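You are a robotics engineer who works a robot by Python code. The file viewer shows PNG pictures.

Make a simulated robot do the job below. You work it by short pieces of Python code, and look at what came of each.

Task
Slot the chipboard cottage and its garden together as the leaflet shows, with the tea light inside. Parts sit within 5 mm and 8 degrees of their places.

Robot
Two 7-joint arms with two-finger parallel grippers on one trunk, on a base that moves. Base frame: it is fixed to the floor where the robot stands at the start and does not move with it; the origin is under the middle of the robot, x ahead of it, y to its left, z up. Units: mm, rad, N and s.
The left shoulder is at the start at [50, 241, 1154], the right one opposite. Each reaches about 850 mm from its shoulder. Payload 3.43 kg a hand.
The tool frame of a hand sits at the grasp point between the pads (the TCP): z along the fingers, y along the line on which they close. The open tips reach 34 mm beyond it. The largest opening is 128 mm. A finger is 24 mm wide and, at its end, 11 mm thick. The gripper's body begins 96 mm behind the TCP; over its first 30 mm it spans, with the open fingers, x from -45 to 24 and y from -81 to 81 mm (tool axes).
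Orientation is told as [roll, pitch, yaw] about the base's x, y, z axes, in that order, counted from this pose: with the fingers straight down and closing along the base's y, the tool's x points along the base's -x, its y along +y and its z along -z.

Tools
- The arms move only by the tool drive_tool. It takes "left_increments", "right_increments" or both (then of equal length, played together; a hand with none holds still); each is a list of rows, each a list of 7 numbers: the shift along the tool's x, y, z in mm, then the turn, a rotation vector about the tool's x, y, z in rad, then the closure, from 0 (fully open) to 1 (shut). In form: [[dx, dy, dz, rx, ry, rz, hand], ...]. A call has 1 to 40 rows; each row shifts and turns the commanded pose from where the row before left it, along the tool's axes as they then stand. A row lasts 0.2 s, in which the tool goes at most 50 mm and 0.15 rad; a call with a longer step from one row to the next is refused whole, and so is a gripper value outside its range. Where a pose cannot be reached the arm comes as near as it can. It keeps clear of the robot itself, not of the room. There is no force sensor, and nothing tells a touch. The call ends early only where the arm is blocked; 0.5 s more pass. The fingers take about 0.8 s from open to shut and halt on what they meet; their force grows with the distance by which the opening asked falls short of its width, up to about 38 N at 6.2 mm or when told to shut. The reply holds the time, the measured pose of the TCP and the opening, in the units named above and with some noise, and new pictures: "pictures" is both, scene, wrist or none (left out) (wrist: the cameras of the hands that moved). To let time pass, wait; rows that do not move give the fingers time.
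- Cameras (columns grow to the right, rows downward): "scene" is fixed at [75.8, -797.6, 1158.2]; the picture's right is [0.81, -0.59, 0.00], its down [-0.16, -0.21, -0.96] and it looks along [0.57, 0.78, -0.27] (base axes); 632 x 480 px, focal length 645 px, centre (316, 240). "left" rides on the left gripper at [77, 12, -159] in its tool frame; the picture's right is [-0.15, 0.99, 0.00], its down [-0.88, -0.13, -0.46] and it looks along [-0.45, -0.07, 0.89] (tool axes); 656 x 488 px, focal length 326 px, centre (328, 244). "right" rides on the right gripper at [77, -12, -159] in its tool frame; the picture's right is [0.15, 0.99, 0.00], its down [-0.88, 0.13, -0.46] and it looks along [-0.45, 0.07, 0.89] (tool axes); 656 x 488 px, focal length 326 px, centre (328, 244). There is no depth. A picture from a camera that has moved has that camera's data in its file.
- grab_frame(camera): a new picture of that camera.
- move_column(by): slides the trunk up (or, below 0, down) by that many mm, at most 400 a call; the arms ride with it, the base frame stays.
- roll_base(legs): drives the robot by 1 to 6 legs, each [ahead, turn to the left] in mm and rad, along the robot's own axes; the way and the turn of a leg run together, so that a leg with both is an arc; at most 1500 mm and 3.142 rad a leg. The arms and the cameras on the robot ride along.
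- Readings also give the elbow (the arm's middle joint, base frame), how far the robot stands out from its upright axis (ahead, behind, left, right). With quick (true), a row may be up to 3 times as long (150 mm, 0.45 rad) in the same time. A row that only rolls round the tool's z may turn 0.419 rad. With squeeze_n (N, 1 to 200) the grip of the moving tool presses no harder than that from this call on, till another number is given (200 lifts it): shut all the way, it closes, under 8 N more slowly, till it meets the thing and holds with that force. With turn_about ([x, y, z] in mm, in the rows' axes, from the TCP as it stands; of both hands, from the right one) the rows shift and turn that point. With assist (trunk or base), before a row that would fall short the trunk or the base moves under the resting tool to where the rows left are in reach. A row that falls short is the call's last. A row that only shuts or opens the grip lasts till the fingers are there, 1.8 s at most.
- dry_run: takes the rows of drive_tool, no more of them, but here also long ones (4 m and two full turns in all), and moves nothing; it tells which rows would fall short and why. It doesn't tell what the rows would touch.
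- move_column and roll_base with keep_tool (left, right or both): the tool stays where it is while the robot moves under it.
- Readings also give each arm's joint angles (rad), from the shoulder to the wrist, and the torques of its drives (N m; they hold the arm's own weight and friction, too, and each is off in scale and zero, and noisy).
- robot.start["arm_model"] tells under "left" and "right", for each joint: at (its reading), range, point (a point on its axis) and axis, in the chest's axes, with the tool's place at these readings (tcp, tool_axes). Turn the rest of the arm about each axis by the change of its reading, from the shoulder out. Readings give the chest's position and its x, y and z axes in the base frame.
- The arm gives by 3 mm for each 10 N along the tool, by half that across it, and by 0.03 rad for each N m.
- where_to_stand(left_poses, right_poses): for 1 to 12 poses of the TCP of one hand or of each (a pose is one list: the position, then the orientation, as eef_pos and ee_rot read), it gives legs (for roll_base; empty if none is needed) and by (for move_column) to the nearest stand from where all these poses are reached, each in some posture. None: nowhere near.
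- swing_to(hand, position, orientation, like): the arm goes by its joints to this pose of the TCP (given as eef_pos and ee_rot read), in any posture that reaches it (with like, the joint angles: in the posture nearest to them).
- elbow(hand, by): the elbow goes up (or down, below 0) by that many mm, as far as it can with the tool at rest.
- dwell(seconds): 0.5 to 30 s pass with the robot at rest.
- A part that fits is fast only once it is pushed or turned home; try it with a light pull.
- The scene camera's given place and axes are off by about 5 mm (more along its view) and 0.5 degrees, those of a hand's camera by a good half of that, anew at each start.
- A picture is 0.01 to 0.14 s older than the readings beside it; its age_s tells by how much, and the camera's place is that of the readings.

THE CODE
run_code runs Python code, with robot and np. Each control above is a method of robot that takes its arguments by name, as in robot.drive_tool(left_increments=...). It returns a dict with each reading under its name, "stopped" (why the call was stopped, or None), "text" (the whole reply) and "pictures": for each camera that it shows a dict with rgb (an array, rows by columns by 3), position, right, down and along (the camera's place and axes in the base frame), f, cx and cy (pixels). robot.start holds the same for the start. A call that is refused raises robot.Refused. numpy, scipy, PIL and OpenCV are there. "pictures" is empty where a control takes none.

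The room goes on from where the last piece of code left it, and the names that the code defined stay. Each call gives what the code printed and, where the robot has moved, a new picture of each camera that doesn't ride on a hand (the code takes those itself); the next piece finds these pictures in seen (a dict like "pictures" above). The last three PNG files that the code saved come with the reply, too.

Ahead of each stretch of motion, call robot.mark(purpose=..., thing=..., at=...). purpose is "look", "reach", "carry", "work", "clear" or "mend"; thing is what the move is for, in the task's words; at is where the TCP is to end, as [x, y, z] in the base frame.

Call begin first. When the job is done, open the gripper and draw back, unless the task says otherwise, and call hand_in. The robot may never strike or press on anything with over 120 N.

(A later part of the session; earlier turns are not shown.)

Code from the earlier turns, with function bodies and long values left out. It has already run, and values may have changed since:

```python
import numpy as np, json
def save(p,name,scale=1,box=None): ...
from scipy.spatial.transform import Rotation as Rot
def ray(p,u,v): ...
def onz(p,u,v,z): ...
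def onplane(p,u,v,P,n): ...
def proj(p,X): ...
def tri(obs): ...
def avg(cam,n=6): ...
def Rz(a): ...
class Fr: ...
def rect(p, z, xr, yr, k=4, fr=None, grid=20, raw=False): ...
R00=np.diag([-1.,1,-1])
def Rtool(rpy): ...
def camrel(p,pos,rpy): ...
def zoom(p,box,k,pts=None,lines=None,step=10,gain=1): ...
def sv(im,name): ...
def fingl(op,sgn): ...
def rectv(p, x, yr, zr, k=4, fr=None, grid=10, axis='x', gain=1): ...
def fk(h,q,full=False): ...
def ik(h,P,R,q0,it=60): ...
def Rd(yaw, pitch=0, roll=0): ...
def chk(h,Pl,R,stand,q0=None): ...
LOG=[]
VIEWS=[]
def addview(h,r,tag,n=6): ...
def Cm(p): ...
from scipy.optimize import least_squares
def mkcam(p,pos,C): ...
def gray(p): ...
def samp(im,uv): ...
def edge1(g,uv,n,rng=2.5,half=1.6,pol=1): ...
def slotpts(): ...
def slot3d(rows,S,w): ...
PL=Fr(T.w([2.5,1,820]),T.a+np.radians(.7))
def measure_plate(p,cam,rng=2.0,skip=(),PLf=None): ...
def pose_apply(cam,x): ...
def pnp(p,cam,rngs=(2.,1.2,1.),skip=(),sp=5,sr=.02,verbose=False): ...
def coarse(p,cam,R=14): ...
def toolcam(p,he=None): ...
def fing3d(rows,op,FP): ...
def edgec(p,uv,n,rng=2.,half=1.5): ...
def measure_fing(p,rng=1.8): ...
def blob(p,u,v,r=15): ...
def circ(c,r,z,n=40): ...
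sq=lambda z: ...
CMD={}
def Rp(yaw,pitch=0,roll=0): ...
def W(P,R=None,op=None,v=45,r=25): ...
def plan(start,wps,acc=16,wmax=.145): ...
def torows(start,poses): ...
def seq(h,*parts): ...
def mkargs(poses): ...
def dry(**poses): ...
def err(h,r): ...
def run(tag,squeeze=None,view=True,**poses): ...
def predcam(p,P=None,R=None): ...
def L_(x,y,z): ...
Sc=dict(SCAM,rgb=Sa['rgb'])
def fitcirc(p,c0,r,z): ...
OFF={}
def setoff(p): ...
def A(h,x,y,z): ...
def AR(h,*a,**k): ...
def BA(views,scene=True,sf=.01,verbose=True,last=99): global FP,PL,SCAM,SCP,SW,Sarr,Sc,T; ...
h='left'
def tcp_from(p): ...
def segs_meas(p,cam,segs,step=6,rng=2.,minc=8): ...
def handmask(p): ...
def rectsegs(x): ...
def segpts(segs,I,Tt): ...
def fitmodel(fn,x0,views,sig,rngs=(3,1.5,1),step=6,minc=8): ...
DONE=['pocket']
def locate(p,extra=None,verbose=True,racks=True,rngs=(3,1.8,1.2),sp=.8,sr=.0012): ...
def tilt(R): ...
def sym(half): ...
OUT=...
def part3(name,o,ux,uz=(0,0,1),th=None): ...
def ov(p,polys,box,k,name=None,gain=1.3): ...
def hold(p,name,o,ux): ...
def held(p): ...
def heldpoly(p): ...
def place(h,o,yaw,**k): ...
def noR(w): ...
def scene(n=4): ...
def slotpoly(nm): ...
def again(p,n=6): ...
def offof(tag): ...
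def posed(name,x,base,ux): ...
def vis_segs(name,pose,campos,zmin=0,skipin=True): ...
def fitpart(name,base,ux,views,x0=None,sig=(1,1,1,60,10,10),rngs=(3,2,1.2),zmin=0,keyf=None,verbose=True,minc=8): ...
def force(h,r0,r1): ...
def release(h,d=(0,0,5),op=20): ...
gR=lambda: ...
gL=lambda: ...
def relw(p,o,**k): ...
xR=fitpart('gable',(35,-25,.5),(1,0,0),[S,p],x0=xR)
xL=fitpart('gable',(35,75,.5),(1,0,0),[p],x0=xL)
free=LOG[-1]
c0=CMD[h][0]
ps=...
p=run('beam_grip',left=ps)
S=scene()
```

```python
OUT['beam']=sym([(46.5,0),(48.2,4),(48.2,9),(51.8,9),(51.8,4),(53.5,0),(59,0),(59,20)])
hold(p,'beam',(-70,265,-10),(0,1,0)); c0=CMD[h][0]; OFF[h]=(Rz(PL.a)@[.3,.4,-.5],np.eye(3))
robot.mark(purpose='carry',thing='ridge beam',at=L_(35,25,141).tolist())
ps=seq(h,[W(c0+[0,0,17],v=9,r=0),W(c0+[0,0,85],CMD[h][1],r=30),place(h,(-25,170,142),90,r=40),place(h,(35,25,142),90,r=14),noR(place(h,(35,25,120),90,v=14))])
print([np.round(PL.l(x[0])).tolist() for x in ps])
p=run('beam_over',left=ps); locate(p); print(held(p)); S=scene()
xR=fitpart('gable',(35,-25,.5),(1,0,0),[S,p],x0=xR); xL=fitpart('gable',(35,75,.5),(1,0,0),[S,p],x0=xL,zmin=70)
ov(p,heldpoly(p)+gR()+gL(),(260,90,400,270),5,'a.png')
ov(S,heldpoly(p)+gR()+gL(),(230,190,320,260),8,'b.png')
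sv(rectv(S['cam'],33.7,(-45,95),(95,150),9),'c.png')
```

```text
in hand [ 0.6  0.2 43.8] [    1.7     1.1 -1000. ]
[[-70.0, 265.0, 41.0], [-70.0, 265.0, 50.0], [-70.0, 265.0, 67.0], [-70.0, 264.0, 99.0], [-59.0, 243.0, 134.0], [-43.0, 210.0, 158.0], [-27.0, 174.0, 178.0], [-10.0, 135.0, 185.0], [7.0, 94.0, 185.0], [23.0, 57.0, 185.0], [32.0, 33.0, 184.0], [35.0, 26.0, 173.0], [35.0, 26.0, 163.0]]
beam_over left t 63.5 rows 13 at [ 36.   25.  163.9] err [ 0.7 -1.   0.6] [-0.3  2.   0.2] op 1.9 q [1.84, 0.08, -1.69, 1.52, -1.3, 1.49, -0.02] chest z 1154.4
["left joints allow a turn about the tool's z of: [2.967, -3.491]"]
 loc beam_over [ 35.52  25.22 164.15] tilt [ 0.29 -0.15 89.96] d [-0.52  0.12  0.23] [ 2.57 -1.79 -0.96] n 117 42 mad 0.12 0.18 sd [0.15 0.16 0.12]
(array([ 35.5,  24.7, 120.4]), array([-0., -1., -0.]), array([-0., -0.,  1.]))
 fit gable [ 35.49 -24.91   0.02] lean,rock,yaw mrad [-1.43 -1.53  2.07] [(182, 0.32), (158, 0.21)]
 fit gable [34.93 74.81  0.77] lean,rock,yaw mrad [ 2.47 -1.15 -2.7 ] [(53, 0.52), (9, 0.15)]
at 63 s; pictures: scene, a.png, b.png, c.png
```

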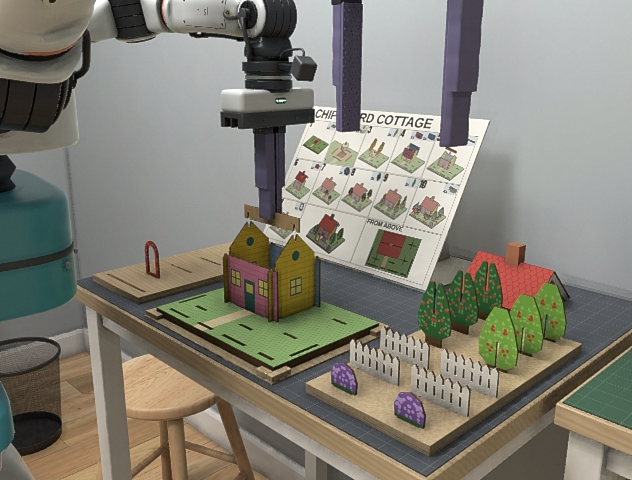

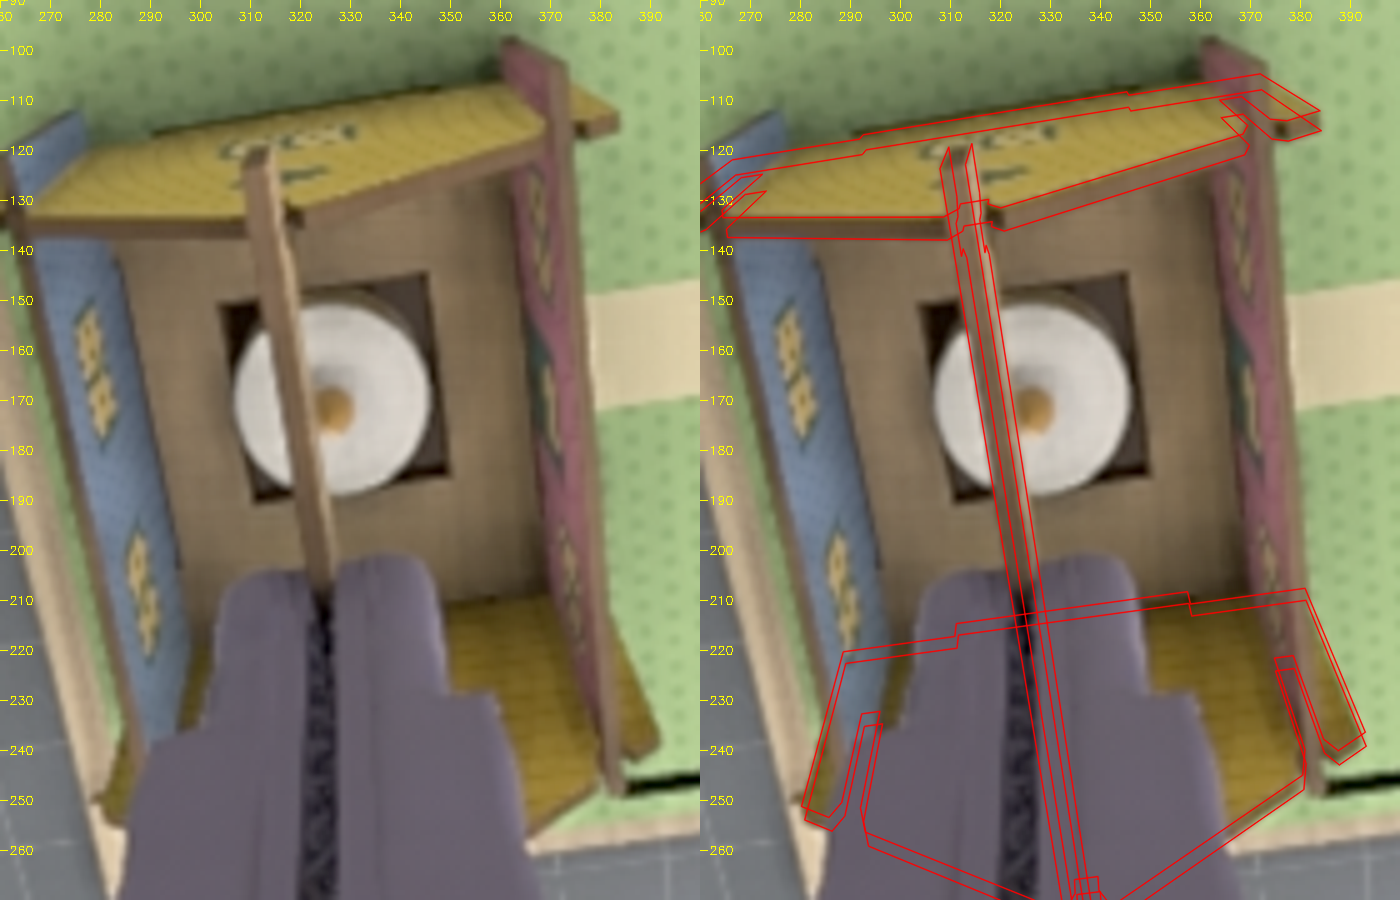

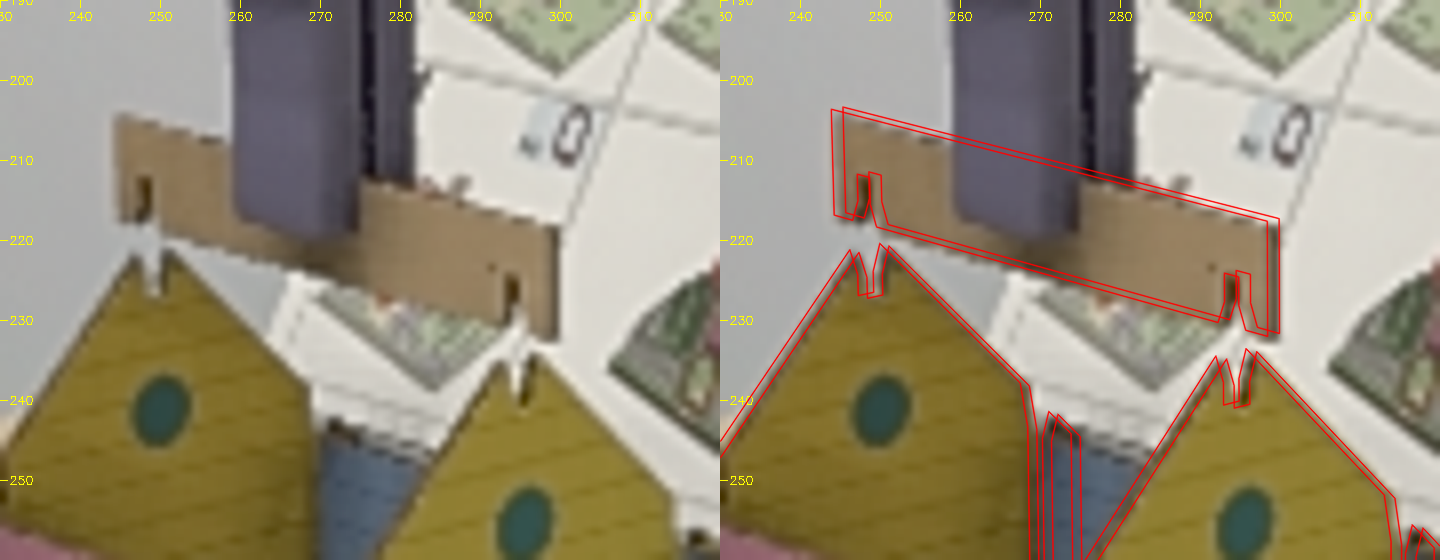

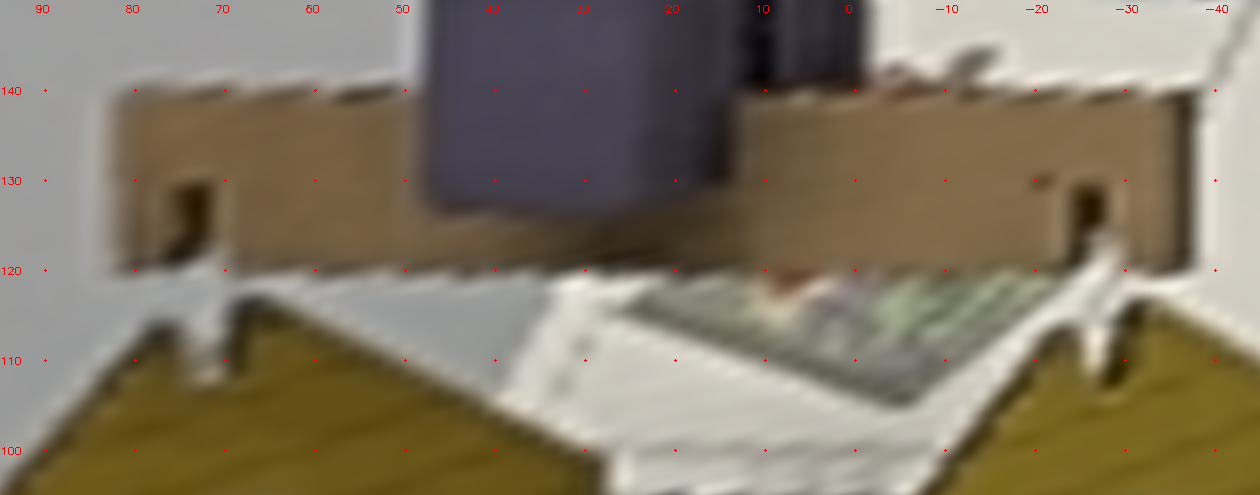

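```python
free=LOG[-1]; robot.mark(purpose='work',thing='ridge beam',at=L_(35.2,25.3,141).tolist())
p=run('beam_in',left=seq(h,[relw(p,(35.1,24.9,117),v=3,r=1),relw(p,(35.1,24.9,91),v=5)])); locate(p); print(held(p),force(h,free,LOG[-1])); S=scene()
ov(p,heldpoly(p)+gR()+gL(),(260,90,400,270),5,'a.png')
ov(S,heldpoly(p)+gR()+gL(),(230,200,320,270),8,'b.png')
```

```text
beam_in left t 65.2 rows 7 at [ 34.9  25.1 141.3] err [ 0.  -1.2  7.4] [ 1.7 -2.  -1.8] op 1.9 q [1.8, 0.08, -1.72, 1.53, -1.34, 1.45, -0.01] chest z 1153.4
["left joints allow a turn about the tool's z of: [2.967, -3.316]"]
 loc beam_in [ 34.48  24.91 140.53] tilt [ 0.84 -3.52 89.92] d [-0.4  -0.24 -0.78] [ 1.05 -1.39  0.46] n 114 36 mad 0.11 0.09 sd [0.13 0.14 0.11]
(array([34.6, 24.4, 96.7]), array([-0., -1., -0.]), array([-0., -0.,  1.])) [-1.   0.3 10.2]
at 65 s; pictures: scene, a.png, b.png
```

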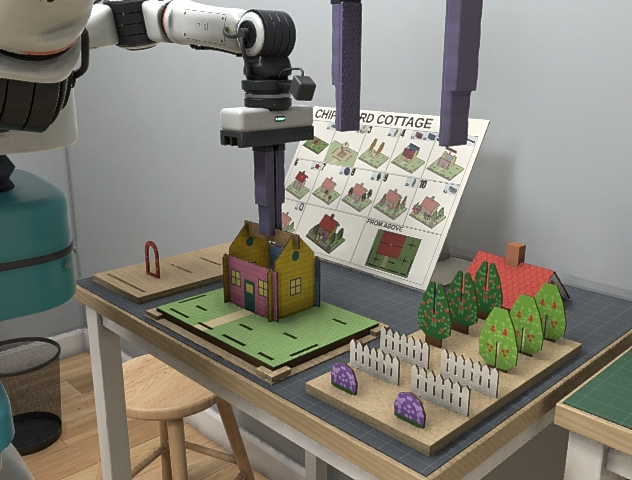

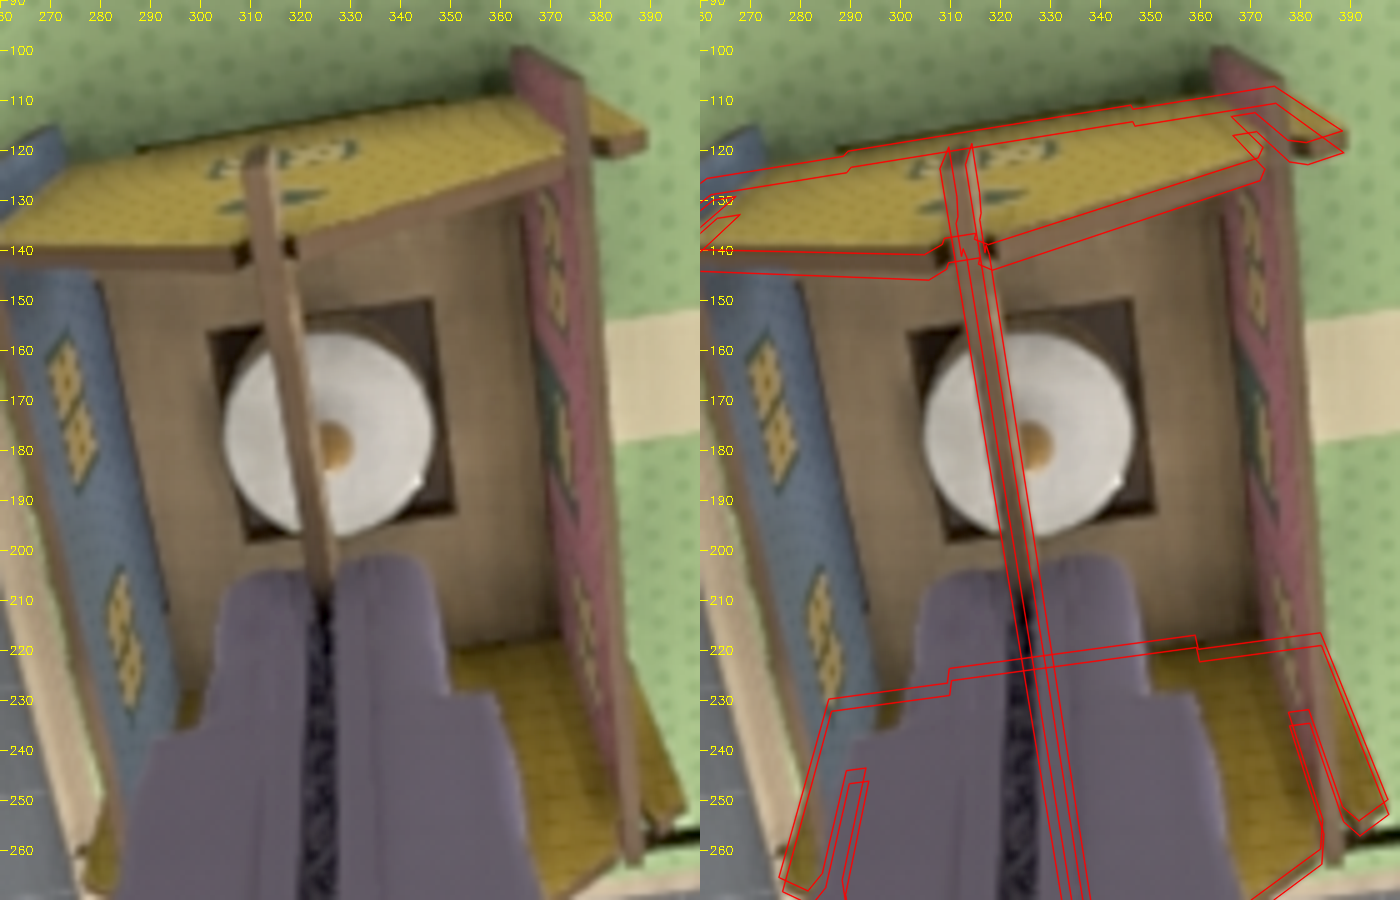

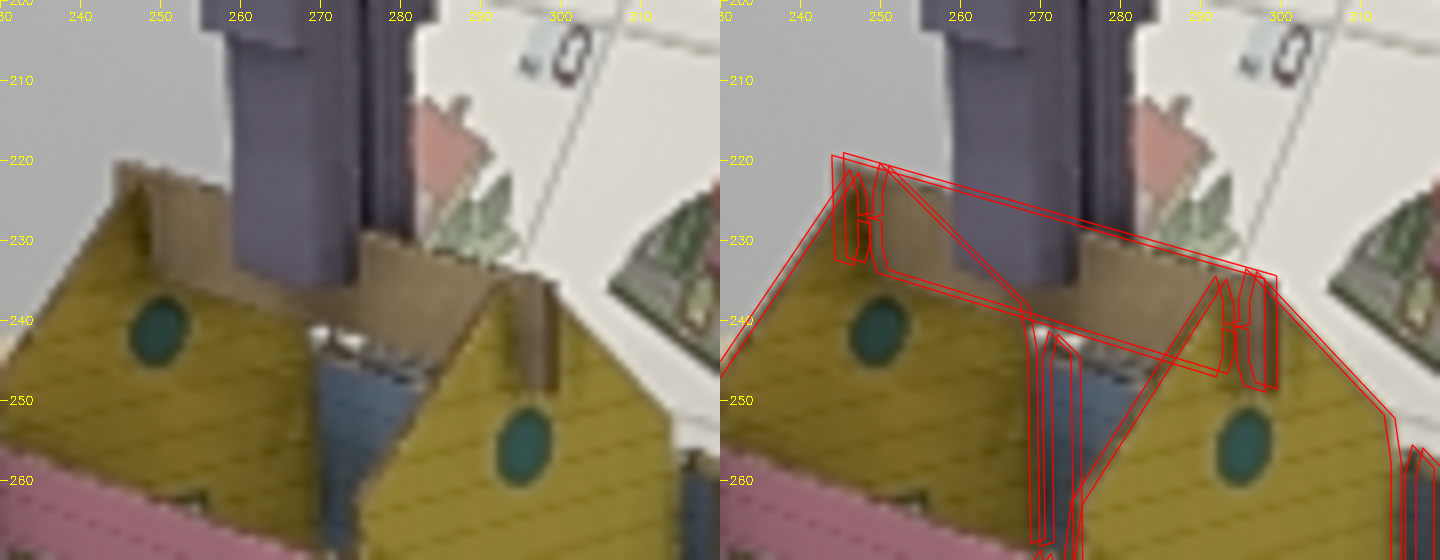

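```python
S=scene(8)
sv(zoom(S,(455,230,585,320),11,gain=1.2),'a.png')
for z in(45,50,55,60): print(z,PL.l(onz(Sc,479,251,PL.o[2]+z)),PL.l(onz(Sc,554.3,271.5,PL.o[2]+z)))
v=[x for x in VIEWS if x['tag']=='beam_over'][0]; v2=[x for x in VIEWS if x['tag']=='g1_over'][0]; v3=[x for x in VIEWS if x['tag']=='beam_grip'][0]
sv(zoom(v2,(0,0,656,488),2,step=50),'b.png'); sv(zoom(S,(0,100,330,480),3,step=50),'c.png')
```

```text
45 [ 356.1 -118.2   45. ] [ 344.6 -252.6   45. ]
50 [ 341.2 -127.1   50. ] [ 330.  -259.3   50. ]
55 [ 326.4 -136.    55. ] [ 315.4 -265.9   55. ]
60 [ 311.6 -144.9   60. ] [ 300.8 -272.6   60. ]
at 65 s; pictures: a.png, b.png, c.png
```

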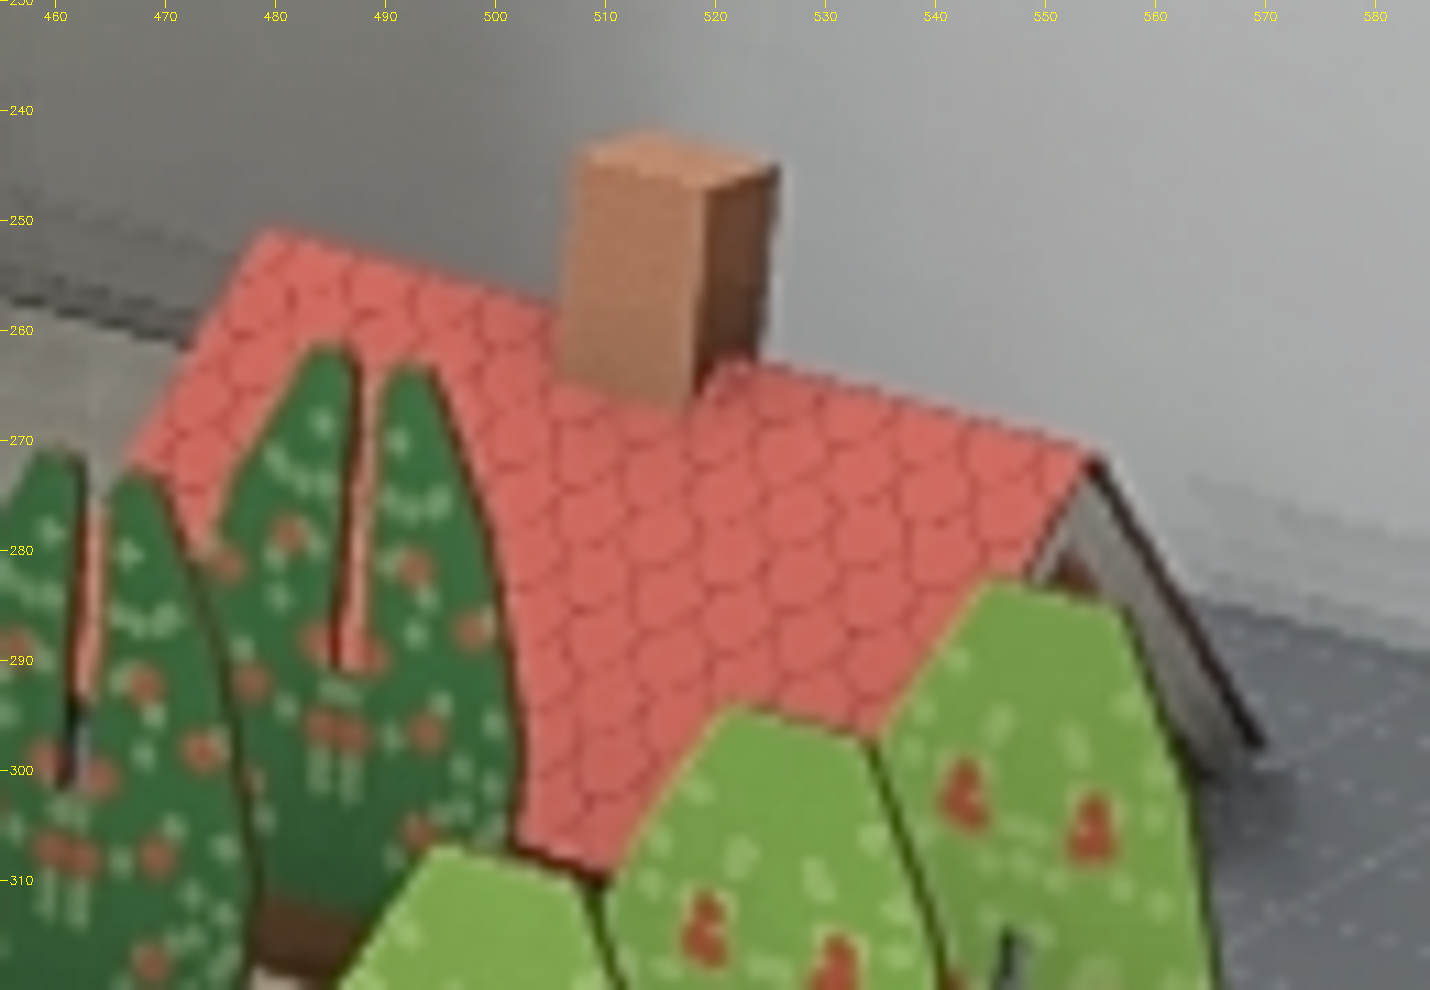

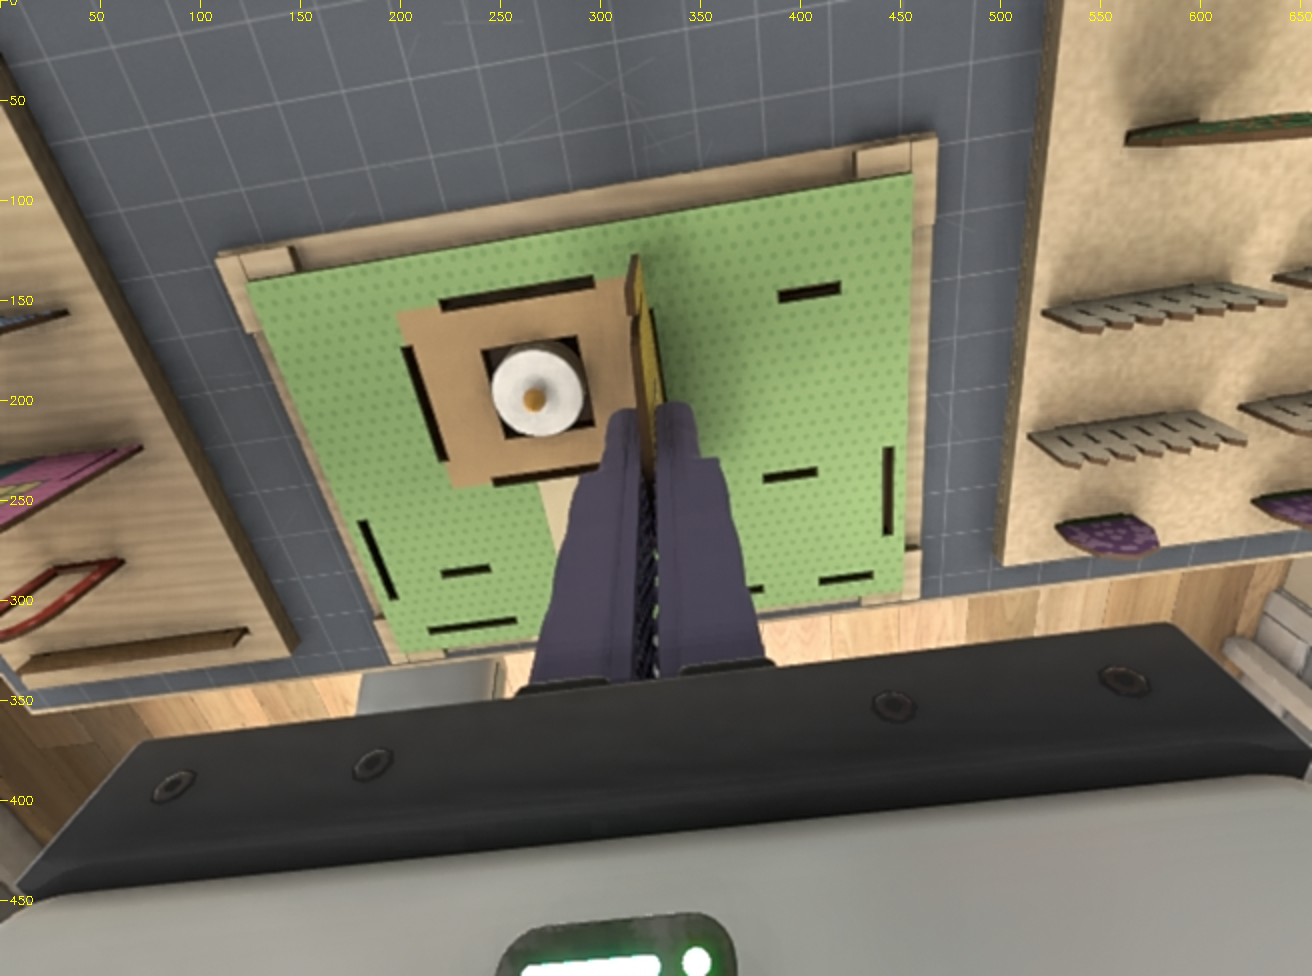

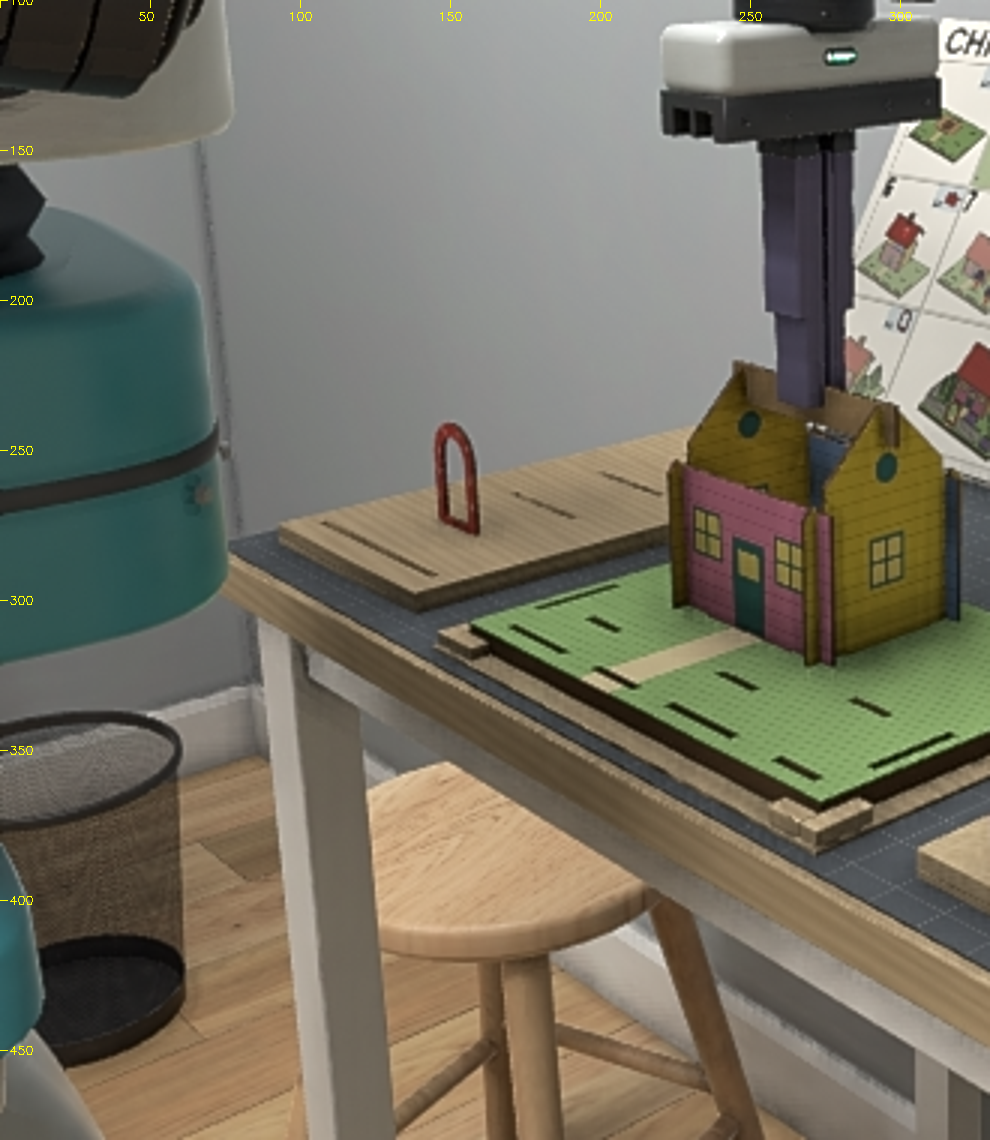

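```python
def roofpts(x):
    cx,cy,zr,yaw,hl,hw,drop,cw,ch=x; R=Rz(yaw); c=np.array([cx,cy,zr]); f=lambda *a:c+R@np.array(a,float)
    return dict(rl=f(0,hl,0),rr=f(0,-hl,0),ebr=f(hw,-hl,-drop),efr=f(-hw,-hl,-drop),efl=f(-hw,hl,-drop),ebl=f(hw,hl,-drop),
      cfl=f(-cw,cw,ch),cfr=f(-cw,-cw,ch),cbr=f(cw,-cw,ch),cbl=f(cw,cw,ch),bfl=f(-cw,cw,-cw*drop/hw),bfr=f(-cw,-cw,-cw*drop/hw),bbr=f(cw,-cw,-cw*drop/hw),bbl=f(cw,cw,-cw*drop/hw),mr=f(0,-cw,0))
def roofpoly(x):
    q=roofpts(x); return [np.array([q[k] for k in s.split()]) for s in('efl rl ebl ebr rr efr efl','rl rr','bfl cfl cfr bfr bfl','cfl cbl cbr cfr','cbr bbr mr bfr')]
ob=dict(rl=(479,250.7),rr=(554.3,270.8),ebr=(570,297.2),cfl=(507.3,243.8),cfr=(519.2,247),cbr=(526,244.8),cbl=(514.5,241.7),bfl=(505.5,264.2),bfr=(517.7,267.3))
def f(x):
    q=roofpts(x); r=[proj(Sc,PL.w(q[k]))-v for k,v in ob.items()]
    a,b=proj(Sc,PL.w(q['efl'])),proj(Sc,PL.w(q['efr'])); d=(b-a)/np.linalg.norm(b-a)
    return np.r_[np.ravel(r)/.4,np.cross(d,np.array([506,307.8])-a)/.4,(x[2]-x[6]+11.3)/.7]
s=least_squares(f,[335,-193,50,-.08,66,60,60,10,30]); RF=s.x
with np.printoptions(precision=2): print(RF,np.degrees(RF[3]),s.fun*.4,PL.w(RF[:3]))
ov(S,roofpoly(RF),(455,230,585,320),6,'a.png')
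T=PL
for stand in((170,0,0,1154),(175,0,.12,1154),(165,0,.2,1154),(190,0,0,1154)):
    print(stand)
    for pit in(0,15,25):
        q,e,m=chk('right',(RF[0],RF[1],RF[2]+8+34),Rp(0,pit),stand); q2,e2,m2=chk('right',(RF[0],RF[1],RF[2]+8+34),Rp(-180,pit),stand); q3,e3,m3=chk('right',(RF[0],RF[1],RF[2]+8+34),Rp(-90,pit),stand); print(pit,round(e),np.round(q,1),round(e2),np.round(q2,1),round(e3),np.round(q3,1))
```

```text
[ 353.83 -184.19   45.84   -0.05   66.17   58.44   57.14    9.68   24.71] -3.068195252055989 [ 0.43 -0.38  0.37 -1.05  0.3  -0.39  0.32  0.31 -0.48 -0.21 -0.33 -0.31  0.11  0.18  0.29  0.96 -0.94  0.81 -0.11 -0.  ] [ 881.91 -206.3   860.12]
(170, 0, 0, 1154)
0 63 [ 1.5 -0.3  1.5  0.4  1.6  1.5  2.8] 56 [ 1.5 -0.  -1.3  0.1 -1.8  1.5 -0. ] 64 [ 1.5  0.1 -1.2  0.3 -2.   1.6 -1.5]
15 0 [ 1.5  0.2 -1.5  0.5 -1.7  1.3 -3. ] 0 [ 1.5  0.2 -1.4  0.5 -1.8  1.3  0.1] 0 [ 1.5  0.2 -1.4  0.5 -1.8  1.3 -1.4]
25 0 [ 1.5  0.4 -1.6  0.9 -1.8  1.1 -2.7] 0 [ 1.4  0.4 -1.4  0.9 -1.9  1.2  0.4] 0 [ 1.4  0.4 -1.4  0.9 -1.9  1.2 -1.2]
(175, 0, 0.12, 1154)
0 420 [ 1.6 -0.2  1.2  0.4  1.2  1.9  2.4] 24 [ 1.5 -0.1  1.5  0.4  1.6  1.5 -0.3] 24 [ 1.5  0.2 -1.3  0.3 -1.9  1.6 -1.5]
15 0 [ 1.5  0.5 -1.5  0.9 -1.7  1.3 -2.8] 0 [ 1.5  0.5 -1.4  0.9 -1.8  1.3  0.3] 0 [ 1.4  0.5 -1.4  0.9 -1.8  1.4 -1.2]
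25 0 [ 1.5  0.7 -1.5  1.2 -1.8  1.1 -2.6] 0 [ 1.4  0.7 -1.3  1.2 -2.   1.2  0.5] 0 [ 1.4  0.7 -1.3  1.2 -2.   1.2 -1.1]
(165, 0, 0.2, 1154)
0 51 [ 1.6 -0.   1.5  0.4  1.6  1.6  2.8] 14 [ 1.5  0.3 -1.4  0.3 -1.7  1.6  0.1] 13 [ 1.5  0.3 -1.3  0.3 -1.8  1.6 -1.5]
15 0 [ 1.5  0.6 -1.5  1.  -1.7  1.3 -2.8] 0 [ 1.5  0.6 -1.4  1.  -1.8  1.3  0.4] 0 [ 1.4  0.6 -1.3  1.  -1.8  1.4 -1.2]
25 0 [ 1.5  0.8 -1.5  1.2 -1.9  1.2 -2.6] 0 [ 1.3  0.8 -1.3  1.2 -2.   1.2  0.5] 0 [ 1.3  0.8 -1.2  1.2 -2.   1.3 -1.1]
(190, 0, 0, 1154)
0 78 [ 1.5  0.1 -1.4  0.3 -1.8  1.6 -2.9] 40 [ 1.5  0.1 -1.4  0.4 -1.8  1.6  0.1] 38 [ 1.5  0.1 -1.3  0.4 -1.8  1.6 -1.5]
15 0 [ 1.5  0.3 -1.5  0.7 -1.7  1.3 -2.9] 0 [ 1.5  0.3 -1.4  0.7 -1.8  1.3  0.3] 0 [ 1.5  0.3 -1.4  0.7 -1.8  1.3 -1.3]
25 0 [ 1.5  0.5 -1.6  1.1 -1.8  1.1 -2.7] 0 [ 1.4  0.5 -1.4  1.1 -1.9  1.2  0.5] 0 [ 1.4  0.5 -1.4  1.1 -1.9  1.2 -1.1]
at 65 s; pictures: a.png
```

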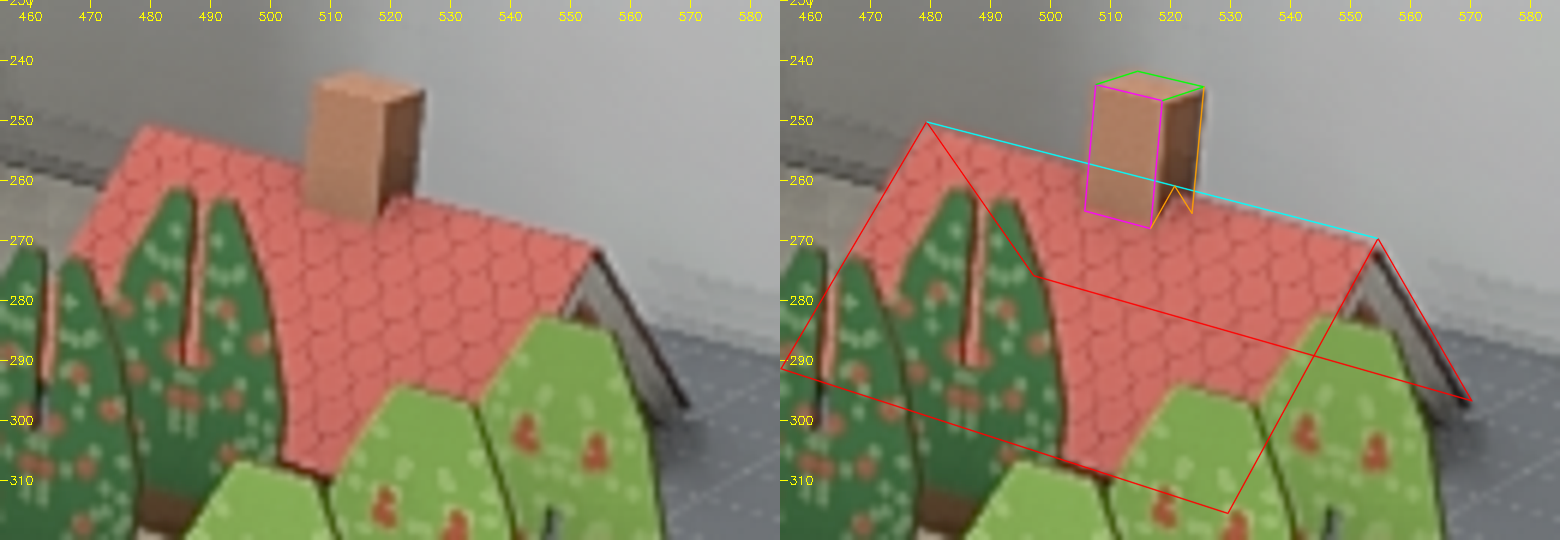

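```python
Rr=Rz(RF[3]); nrm=Rz(PL.a)@Rr@np.array([1,0,1.]); P0=PL.w(RF[:3]-[0,0,3.6])
for uv in((552.3,280.2),(555.3,284)): print((PL.l(onplane(Sc,*uv,P0,nrm))-RF[:3])@Rr)
h='left'
robot.mark(purpose='clear',thing='ridge beam',at=L_(-70,265,170).tolist())
rel=release(h,(.3,0,6.5),22); c0=rel[-1][0]
ps=rel+plan(rel[-1],[W(c0+[0,0,20],None,24,v=14,r=0),W(c0+[0,0,50],r=22),W(L_(-70,265,170),Rp(90),28)])
p=run('beam_rel',left=ps); locate(p); S=scene()
ov(S,part3('beam',(35,25,96.7),(0,1,0))+gR()+gL(),(210,200,330,330),6,'b.png')
```

```text
[ 20.9 -53.3 -24.5]
[ 28.4 -54.9 -32. ]
beam_rel left t 68.7 rows 12 at [-70.2 265.3 170.3] err [-0.2  0.3  0.3] [-1.   2.  -3.8] op 27.7 q [1.95, 0.92, -1.67, 2.44, -1.26, 1.53, 0.08] chest z 1153.0
["left joints allow a turn about the tool's z of: [3.142, -2.967]"]
 loc beam_rel [-70.48 264.88 169.96] tilt [-1.39  2.94 89.93] d [-0.24 -0.45 -0.36] [-0.52  0.87  2.59] n 3 137 mad 0.14 0.08 sd [0.2  0.2  0.24]
at 69 s; pictures: scene, b.png
```

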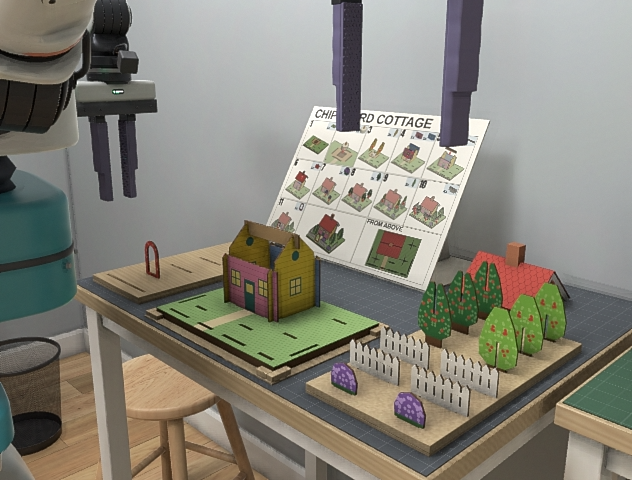

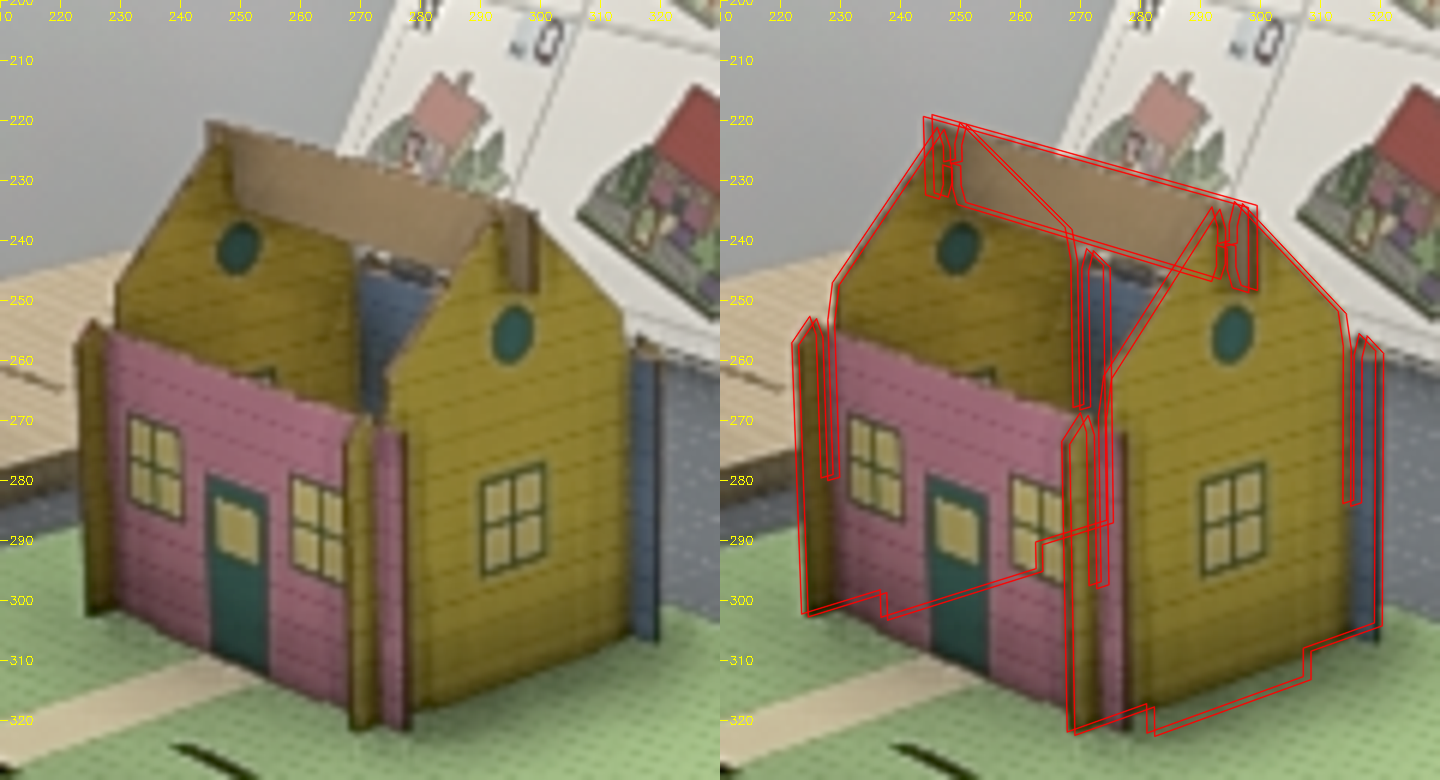

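```python
r0=LOG[-1]
robot.mark(purpose='reach',thing='roof',at=L_(344,-184,82).tolist())
r=robot.roll_base(legs=[[50,0]]); r['tag']='roll2'; LOG.append(r); print(r['text'])
lv=addview('left',r,'base170'); lv['cam']=predcam(lv); locate(lv); rv=addview('right',r,'base170'); rv['cam']=predcam(rv); locate(rv)
print(CMD['left'][0]-p['Pf'],lv['Pf']-p['Pf'],rv['Pf']-CMD['right'][0],tilt(CMD['right'][1]))
sv(zoom(rv,(0,0,656,488),2,step=50),'a.png')
```

```text
t: 69.9
left_eef_pos: [446.8, 177.1, 984.8]
left_ee_rot: [0.002, 0.001, 1.712]
left_opening: 27.7
left_joint angles: [1.948, 0.913, -1.669, 2.438, -1.265, 1.527, 0.079]
left_joint torques: [8.88, -1.51, 4.86, -1.6, -0.03, -0.14, -0.12]
left_elbow: [409.7, 475.1, 1228.1]
right_eef_pos: [523.5, -364.8, 1125.5]
right_ee_rot: [-0.001, 0.0, 0.0]
right_opening: 128.3
right_joint angles: [-0.164, 2.086, 0.546, 1.895, -0.974, 1.707, -2.588]
right_joint torques: [6.59, 7.69, 4.67, -3.35, 0.05, -0.01, -0.07]
right_elbow: [261.9, -506.4, 1309.5]
trunk travel left (down, up): [-325.0, 76.0]
robot x, y, heading: [166.8, -0.3, 0.007]
stands out: [401.0, 280.0, 535.0, 579.0]
chest position: [168.0, 0.5, 1153.2]
chest axes: [[1.0, 0.0014, -0.0007], [-0.0014, 1.0, 0.0], [0.0007, 0.0, 1.0]]
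 loc base170 [-21.9  257.58 169.63] tilt [-1.56  2.97 89.9 ] d [-0.51 -0.55 -0.88] [-0.69  0.87  2.09] n 3 137 mad 0.16 0.08 sd [0.23 0.2  0.21]
 loc base170 [ -24.28 -288.52  312.27] tilt [-0.06 -0.45 -8.2 ] d [-0.66  0.63  1.06] [ 1.01 -0.45  1.96] n 146 209 mad 0.13 0.17 sd [0.24 0.16 0.22]
[0.5 0.2 0. ] [49.1 -0.2 -0.3] [48.9 -0.3 -0.1] [-1.4  0.3 -8.3]
at 70 s; pictures: scene, a.png
```

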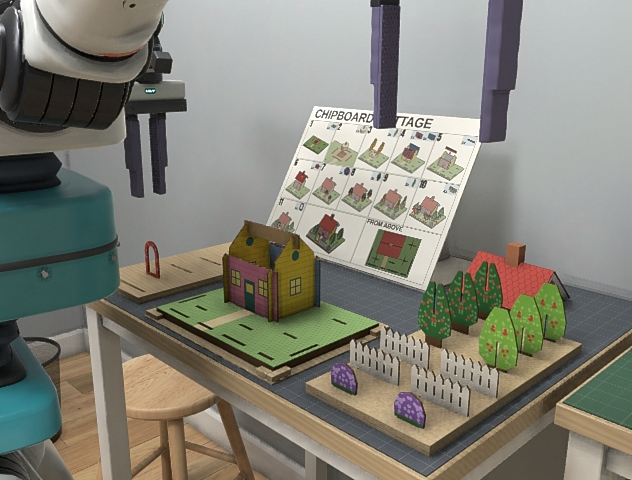

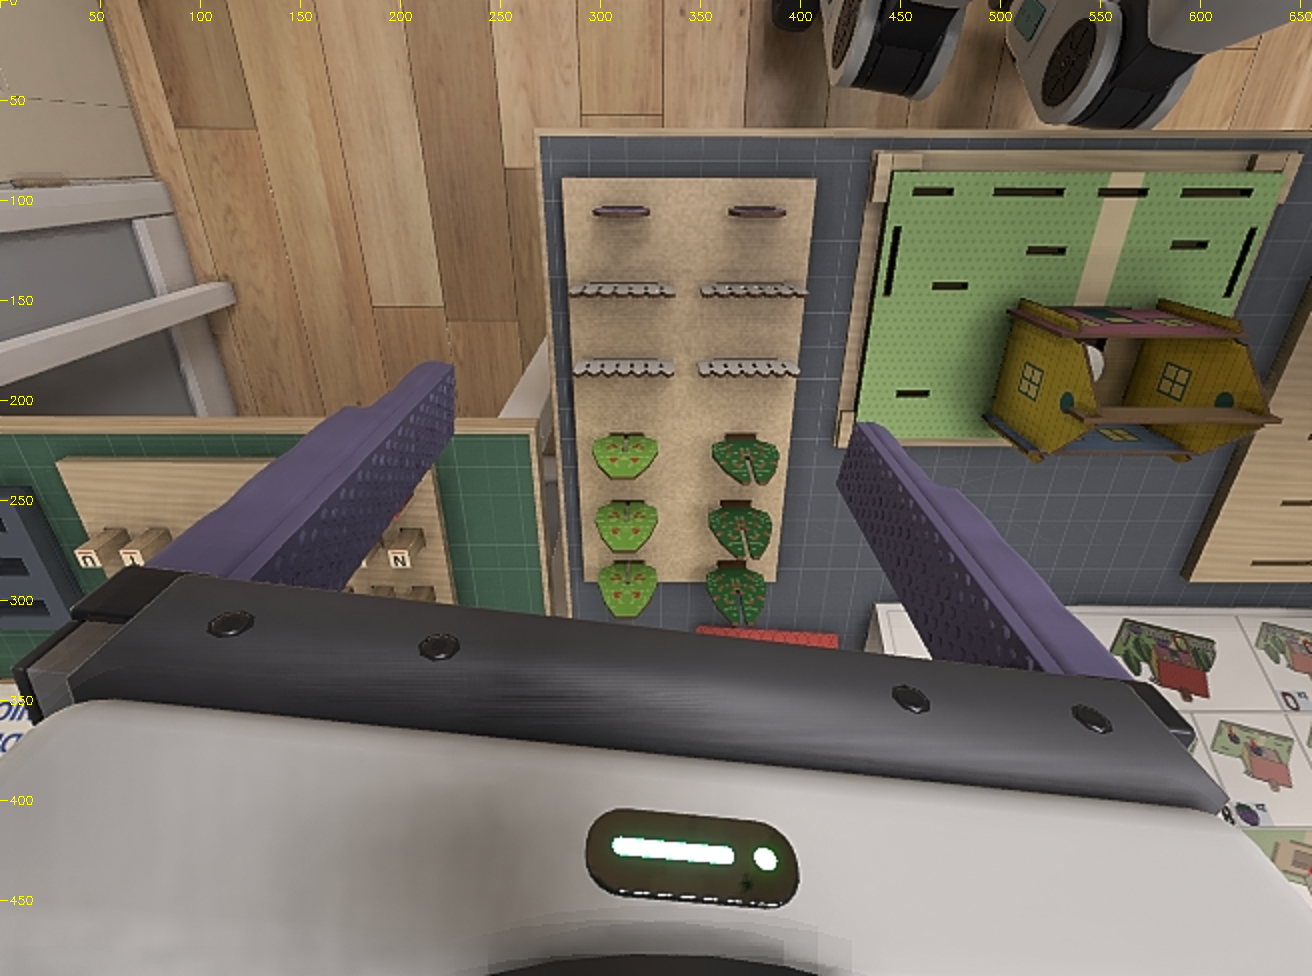

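```python
for k in CMD: CMD[k][0]=CMD[k][0]+[49.,-.25,-.1]
rv['fo']=measure_fing(rv,1.5)
sv(zoom(rv,(335,295,435,335),12),'a.png')
def f2(x):
    q=roofpts(x); return np.r_[f(x),(proj(rv['cam'],PL.w(q['efr']))-(348.7,313.4))/.5,(proj(rv['cam'],PL.w(q['efl']))-(418.4,317.2))/.5]
s=least_squares(f2,RF); RF=s.x
with np.printoptions(precision=2): print(RF,np.degrees(RF[3]),s.fun*.4)
PIT=23
def Rroof(yaw): return Rz(PL.a+yaw)@Rot.from_euler('y',-PIT,degrees=True).as_matrix()@R00
h='right'; OFF[h]=(np.zeros(3),np.eye(3))
def roofgrasp(x,back=0):
    R=Rroof(x[3]); return PL.w(x[:3]+Rz(x[3])@[3,0,5.5])-R[:,2]*(34+back),R
Pg,Rg=roofgrasp(RF,38); Pg2,_=roofgrasp(RF,75)
ps=seq(h,[W(Pg2,Rg,50,r=25),W(Pg,v=20)]); print([np.round(PL.l(x[0])).tolist() for x in ps]); r=dry(right=ps+plan(ps[-1],[W(roofgrasp(RF)[0])]))
```

```text
[ 354.3  -183.94   45.69   -0.06   66.36   58.12   57.03    9.68   24.71] -3.377088401131191 [ 0.48 -0.45  0.34 -0.99  0.36 -0.29  0.31  0.3  -0.53 -0.22 -0.33 -0.3   0.16  0.18  0.29  0.96 -0.99  0.82  0.04 -0.02  0.07  0.14  0.01 -0.23]
[[-14.0, -285.0, 307.0], [10.0, -278.0, 296.0], [45.0, -267.0, 280.0], [82.0, -255.0, 262.0], [120.0, -243.0, 244.0], [157.0, -231.0, 226.0], [195.0, -220.0, 209.0], [232.0, -208.0, 191.0], [269.0, -196.0, 173.0], [300.0, -186.0, 158.0], [316.0, -183.0, 143.0], [325.0, -182.0, 126.0], [329.0, -182.0, 117.0]]
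{'right': 16} right hand would fall short: row 10, 11, 12, 13, 14, 15, 16 (row 10: joint 1, 2 at its end (1 is at the shoulder); short by 34.0 mm and 0.035 rad; another posture of the arm reaches the last pose; with assist the robot looks for a place from which the rows are in reach)
at 70 s; pictures: scene, a.png
```

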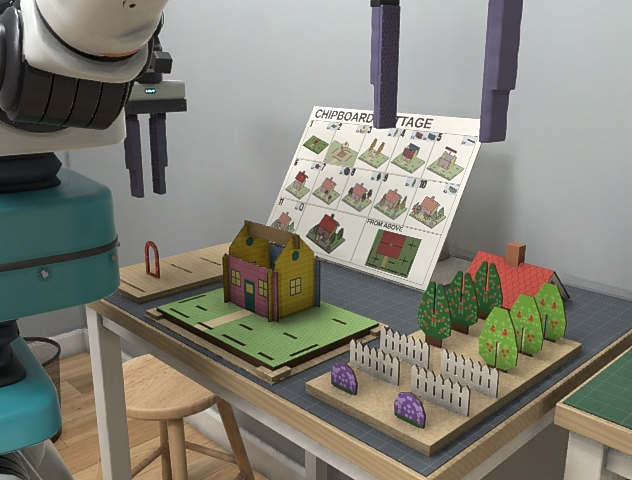

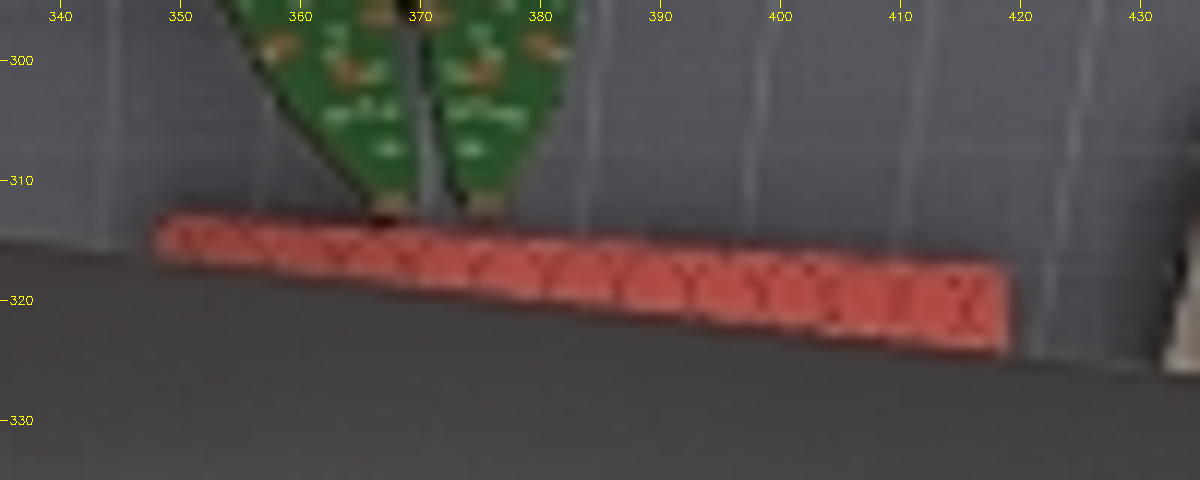

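```python
def toChest(P,R,r=None):
    r=r or LOG[-1]; c=np.array([169.2,0.,1154.]); Rc=Rz(.0014); return Rc.T@(P-c),Rc.T@R
def fromChest(P,R): Rc=Rz(.0014); return Rc@P+[169.2,0,1154.],Rc@R
def rpy(R): return Rot.from_matrix(R@R00.T).as_euler('xyz')
q0=np.array(LOG[-1]['right_joint angles'])
Ps=L_(255,-196,215)
q1,e,m=ik(h,*toChest(Ps,Rg),[1.6,.5,-1.6,1.3,-1.6,1.2,-2.6]); print(np.round(q1,2),e,m)
for t in np.linspace(0,1,11):
    P,R,pts,_=fk(h,q0+(q1-q0)*t,True); Pw,Rw=fromChest(P,R); print(round(t,1),PL.l(Pw),np.round(Rw[:,2],2),'elbow',fromChest(pts[3],R)[0])
qq=q1
for b in(75,38,0):
    qq,e,m=ik(h,*toChest(*roofgrasp(RF,b)),qq); print(b,np.round(qq,2).tolist(),round(e,1),round(m,2))
```

```text
[ 1.8  0.7 -1.6  1.4 -1.6  1.4 -2.5] 4.975119259981817e-13 0.5316116655625822
0.0 [ -23.6 -289.   312.3] [ 0. -0. -1.] elbow [ 263.2 -505.7 1310.8]
0.1 [ -22.9 -335.   300. ] [ 0.1  0.1 -1. ] elbow [ 234.8 -526.9 1274.8]
0.2 [ -17.2 -365.9  275.2] [ 0.1  0.2 -1. ] elbow [ 222.  -541.7 1232.3]
0.3 [  -1.2 -378.7  242.9] [ 0.2  0.3 -0.9] elbow [ 225.8 -549.7 1189. ]
0.4 [  26.6 -372.7  210.3] [ 0.2  0.3 -0.9] elbow [ 245.6 -550.6 1150.9]
0.5 [  63.9 -350.1  183.8] [ 0.2  0.4 -0.9] elbow [ 278.3 -544.5 1123.3]
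0.6 [ 105.9 -315.6  167.4] [ 0.2  0.4 -0.9] elbow [ 319.7 -531.8 1109.9]
0.7 [ 147.8 -275.9  162.3] [ 0.2  0.4 -0.9] elbow [ 364.1 -512.9 1112.9]
0.8 [ 186.7 -238.3  168.1] [ 0.2  0.3 -0.9] elbow [ 405.9 -488.7 1132.5]
0.9 [ 222.2 -210.1  184.9] [ 0.3  0.2 -0.9] elbow [ 439.7 -459.9 1166.6]
1.0 [ 255. -196.  215.] [ 0.4  0.  -0.9] elbow [ 461.2 -427.4 1212. ]
75 [1.68, 0.52, -1.66, 1.16, -1.69, 1.23, -2.56] 0.0 0.44
38 [1.61, 0.47, -1.67, 1.06, -1.71, 1.17, -2.6] 0.0 0.41
0 [1.54, 0.41, -1.67, 0.93, -1.71, 1.11, -2.65] 0.0 0.35
at 70 s; pictures: none, as the robot has not moved
```

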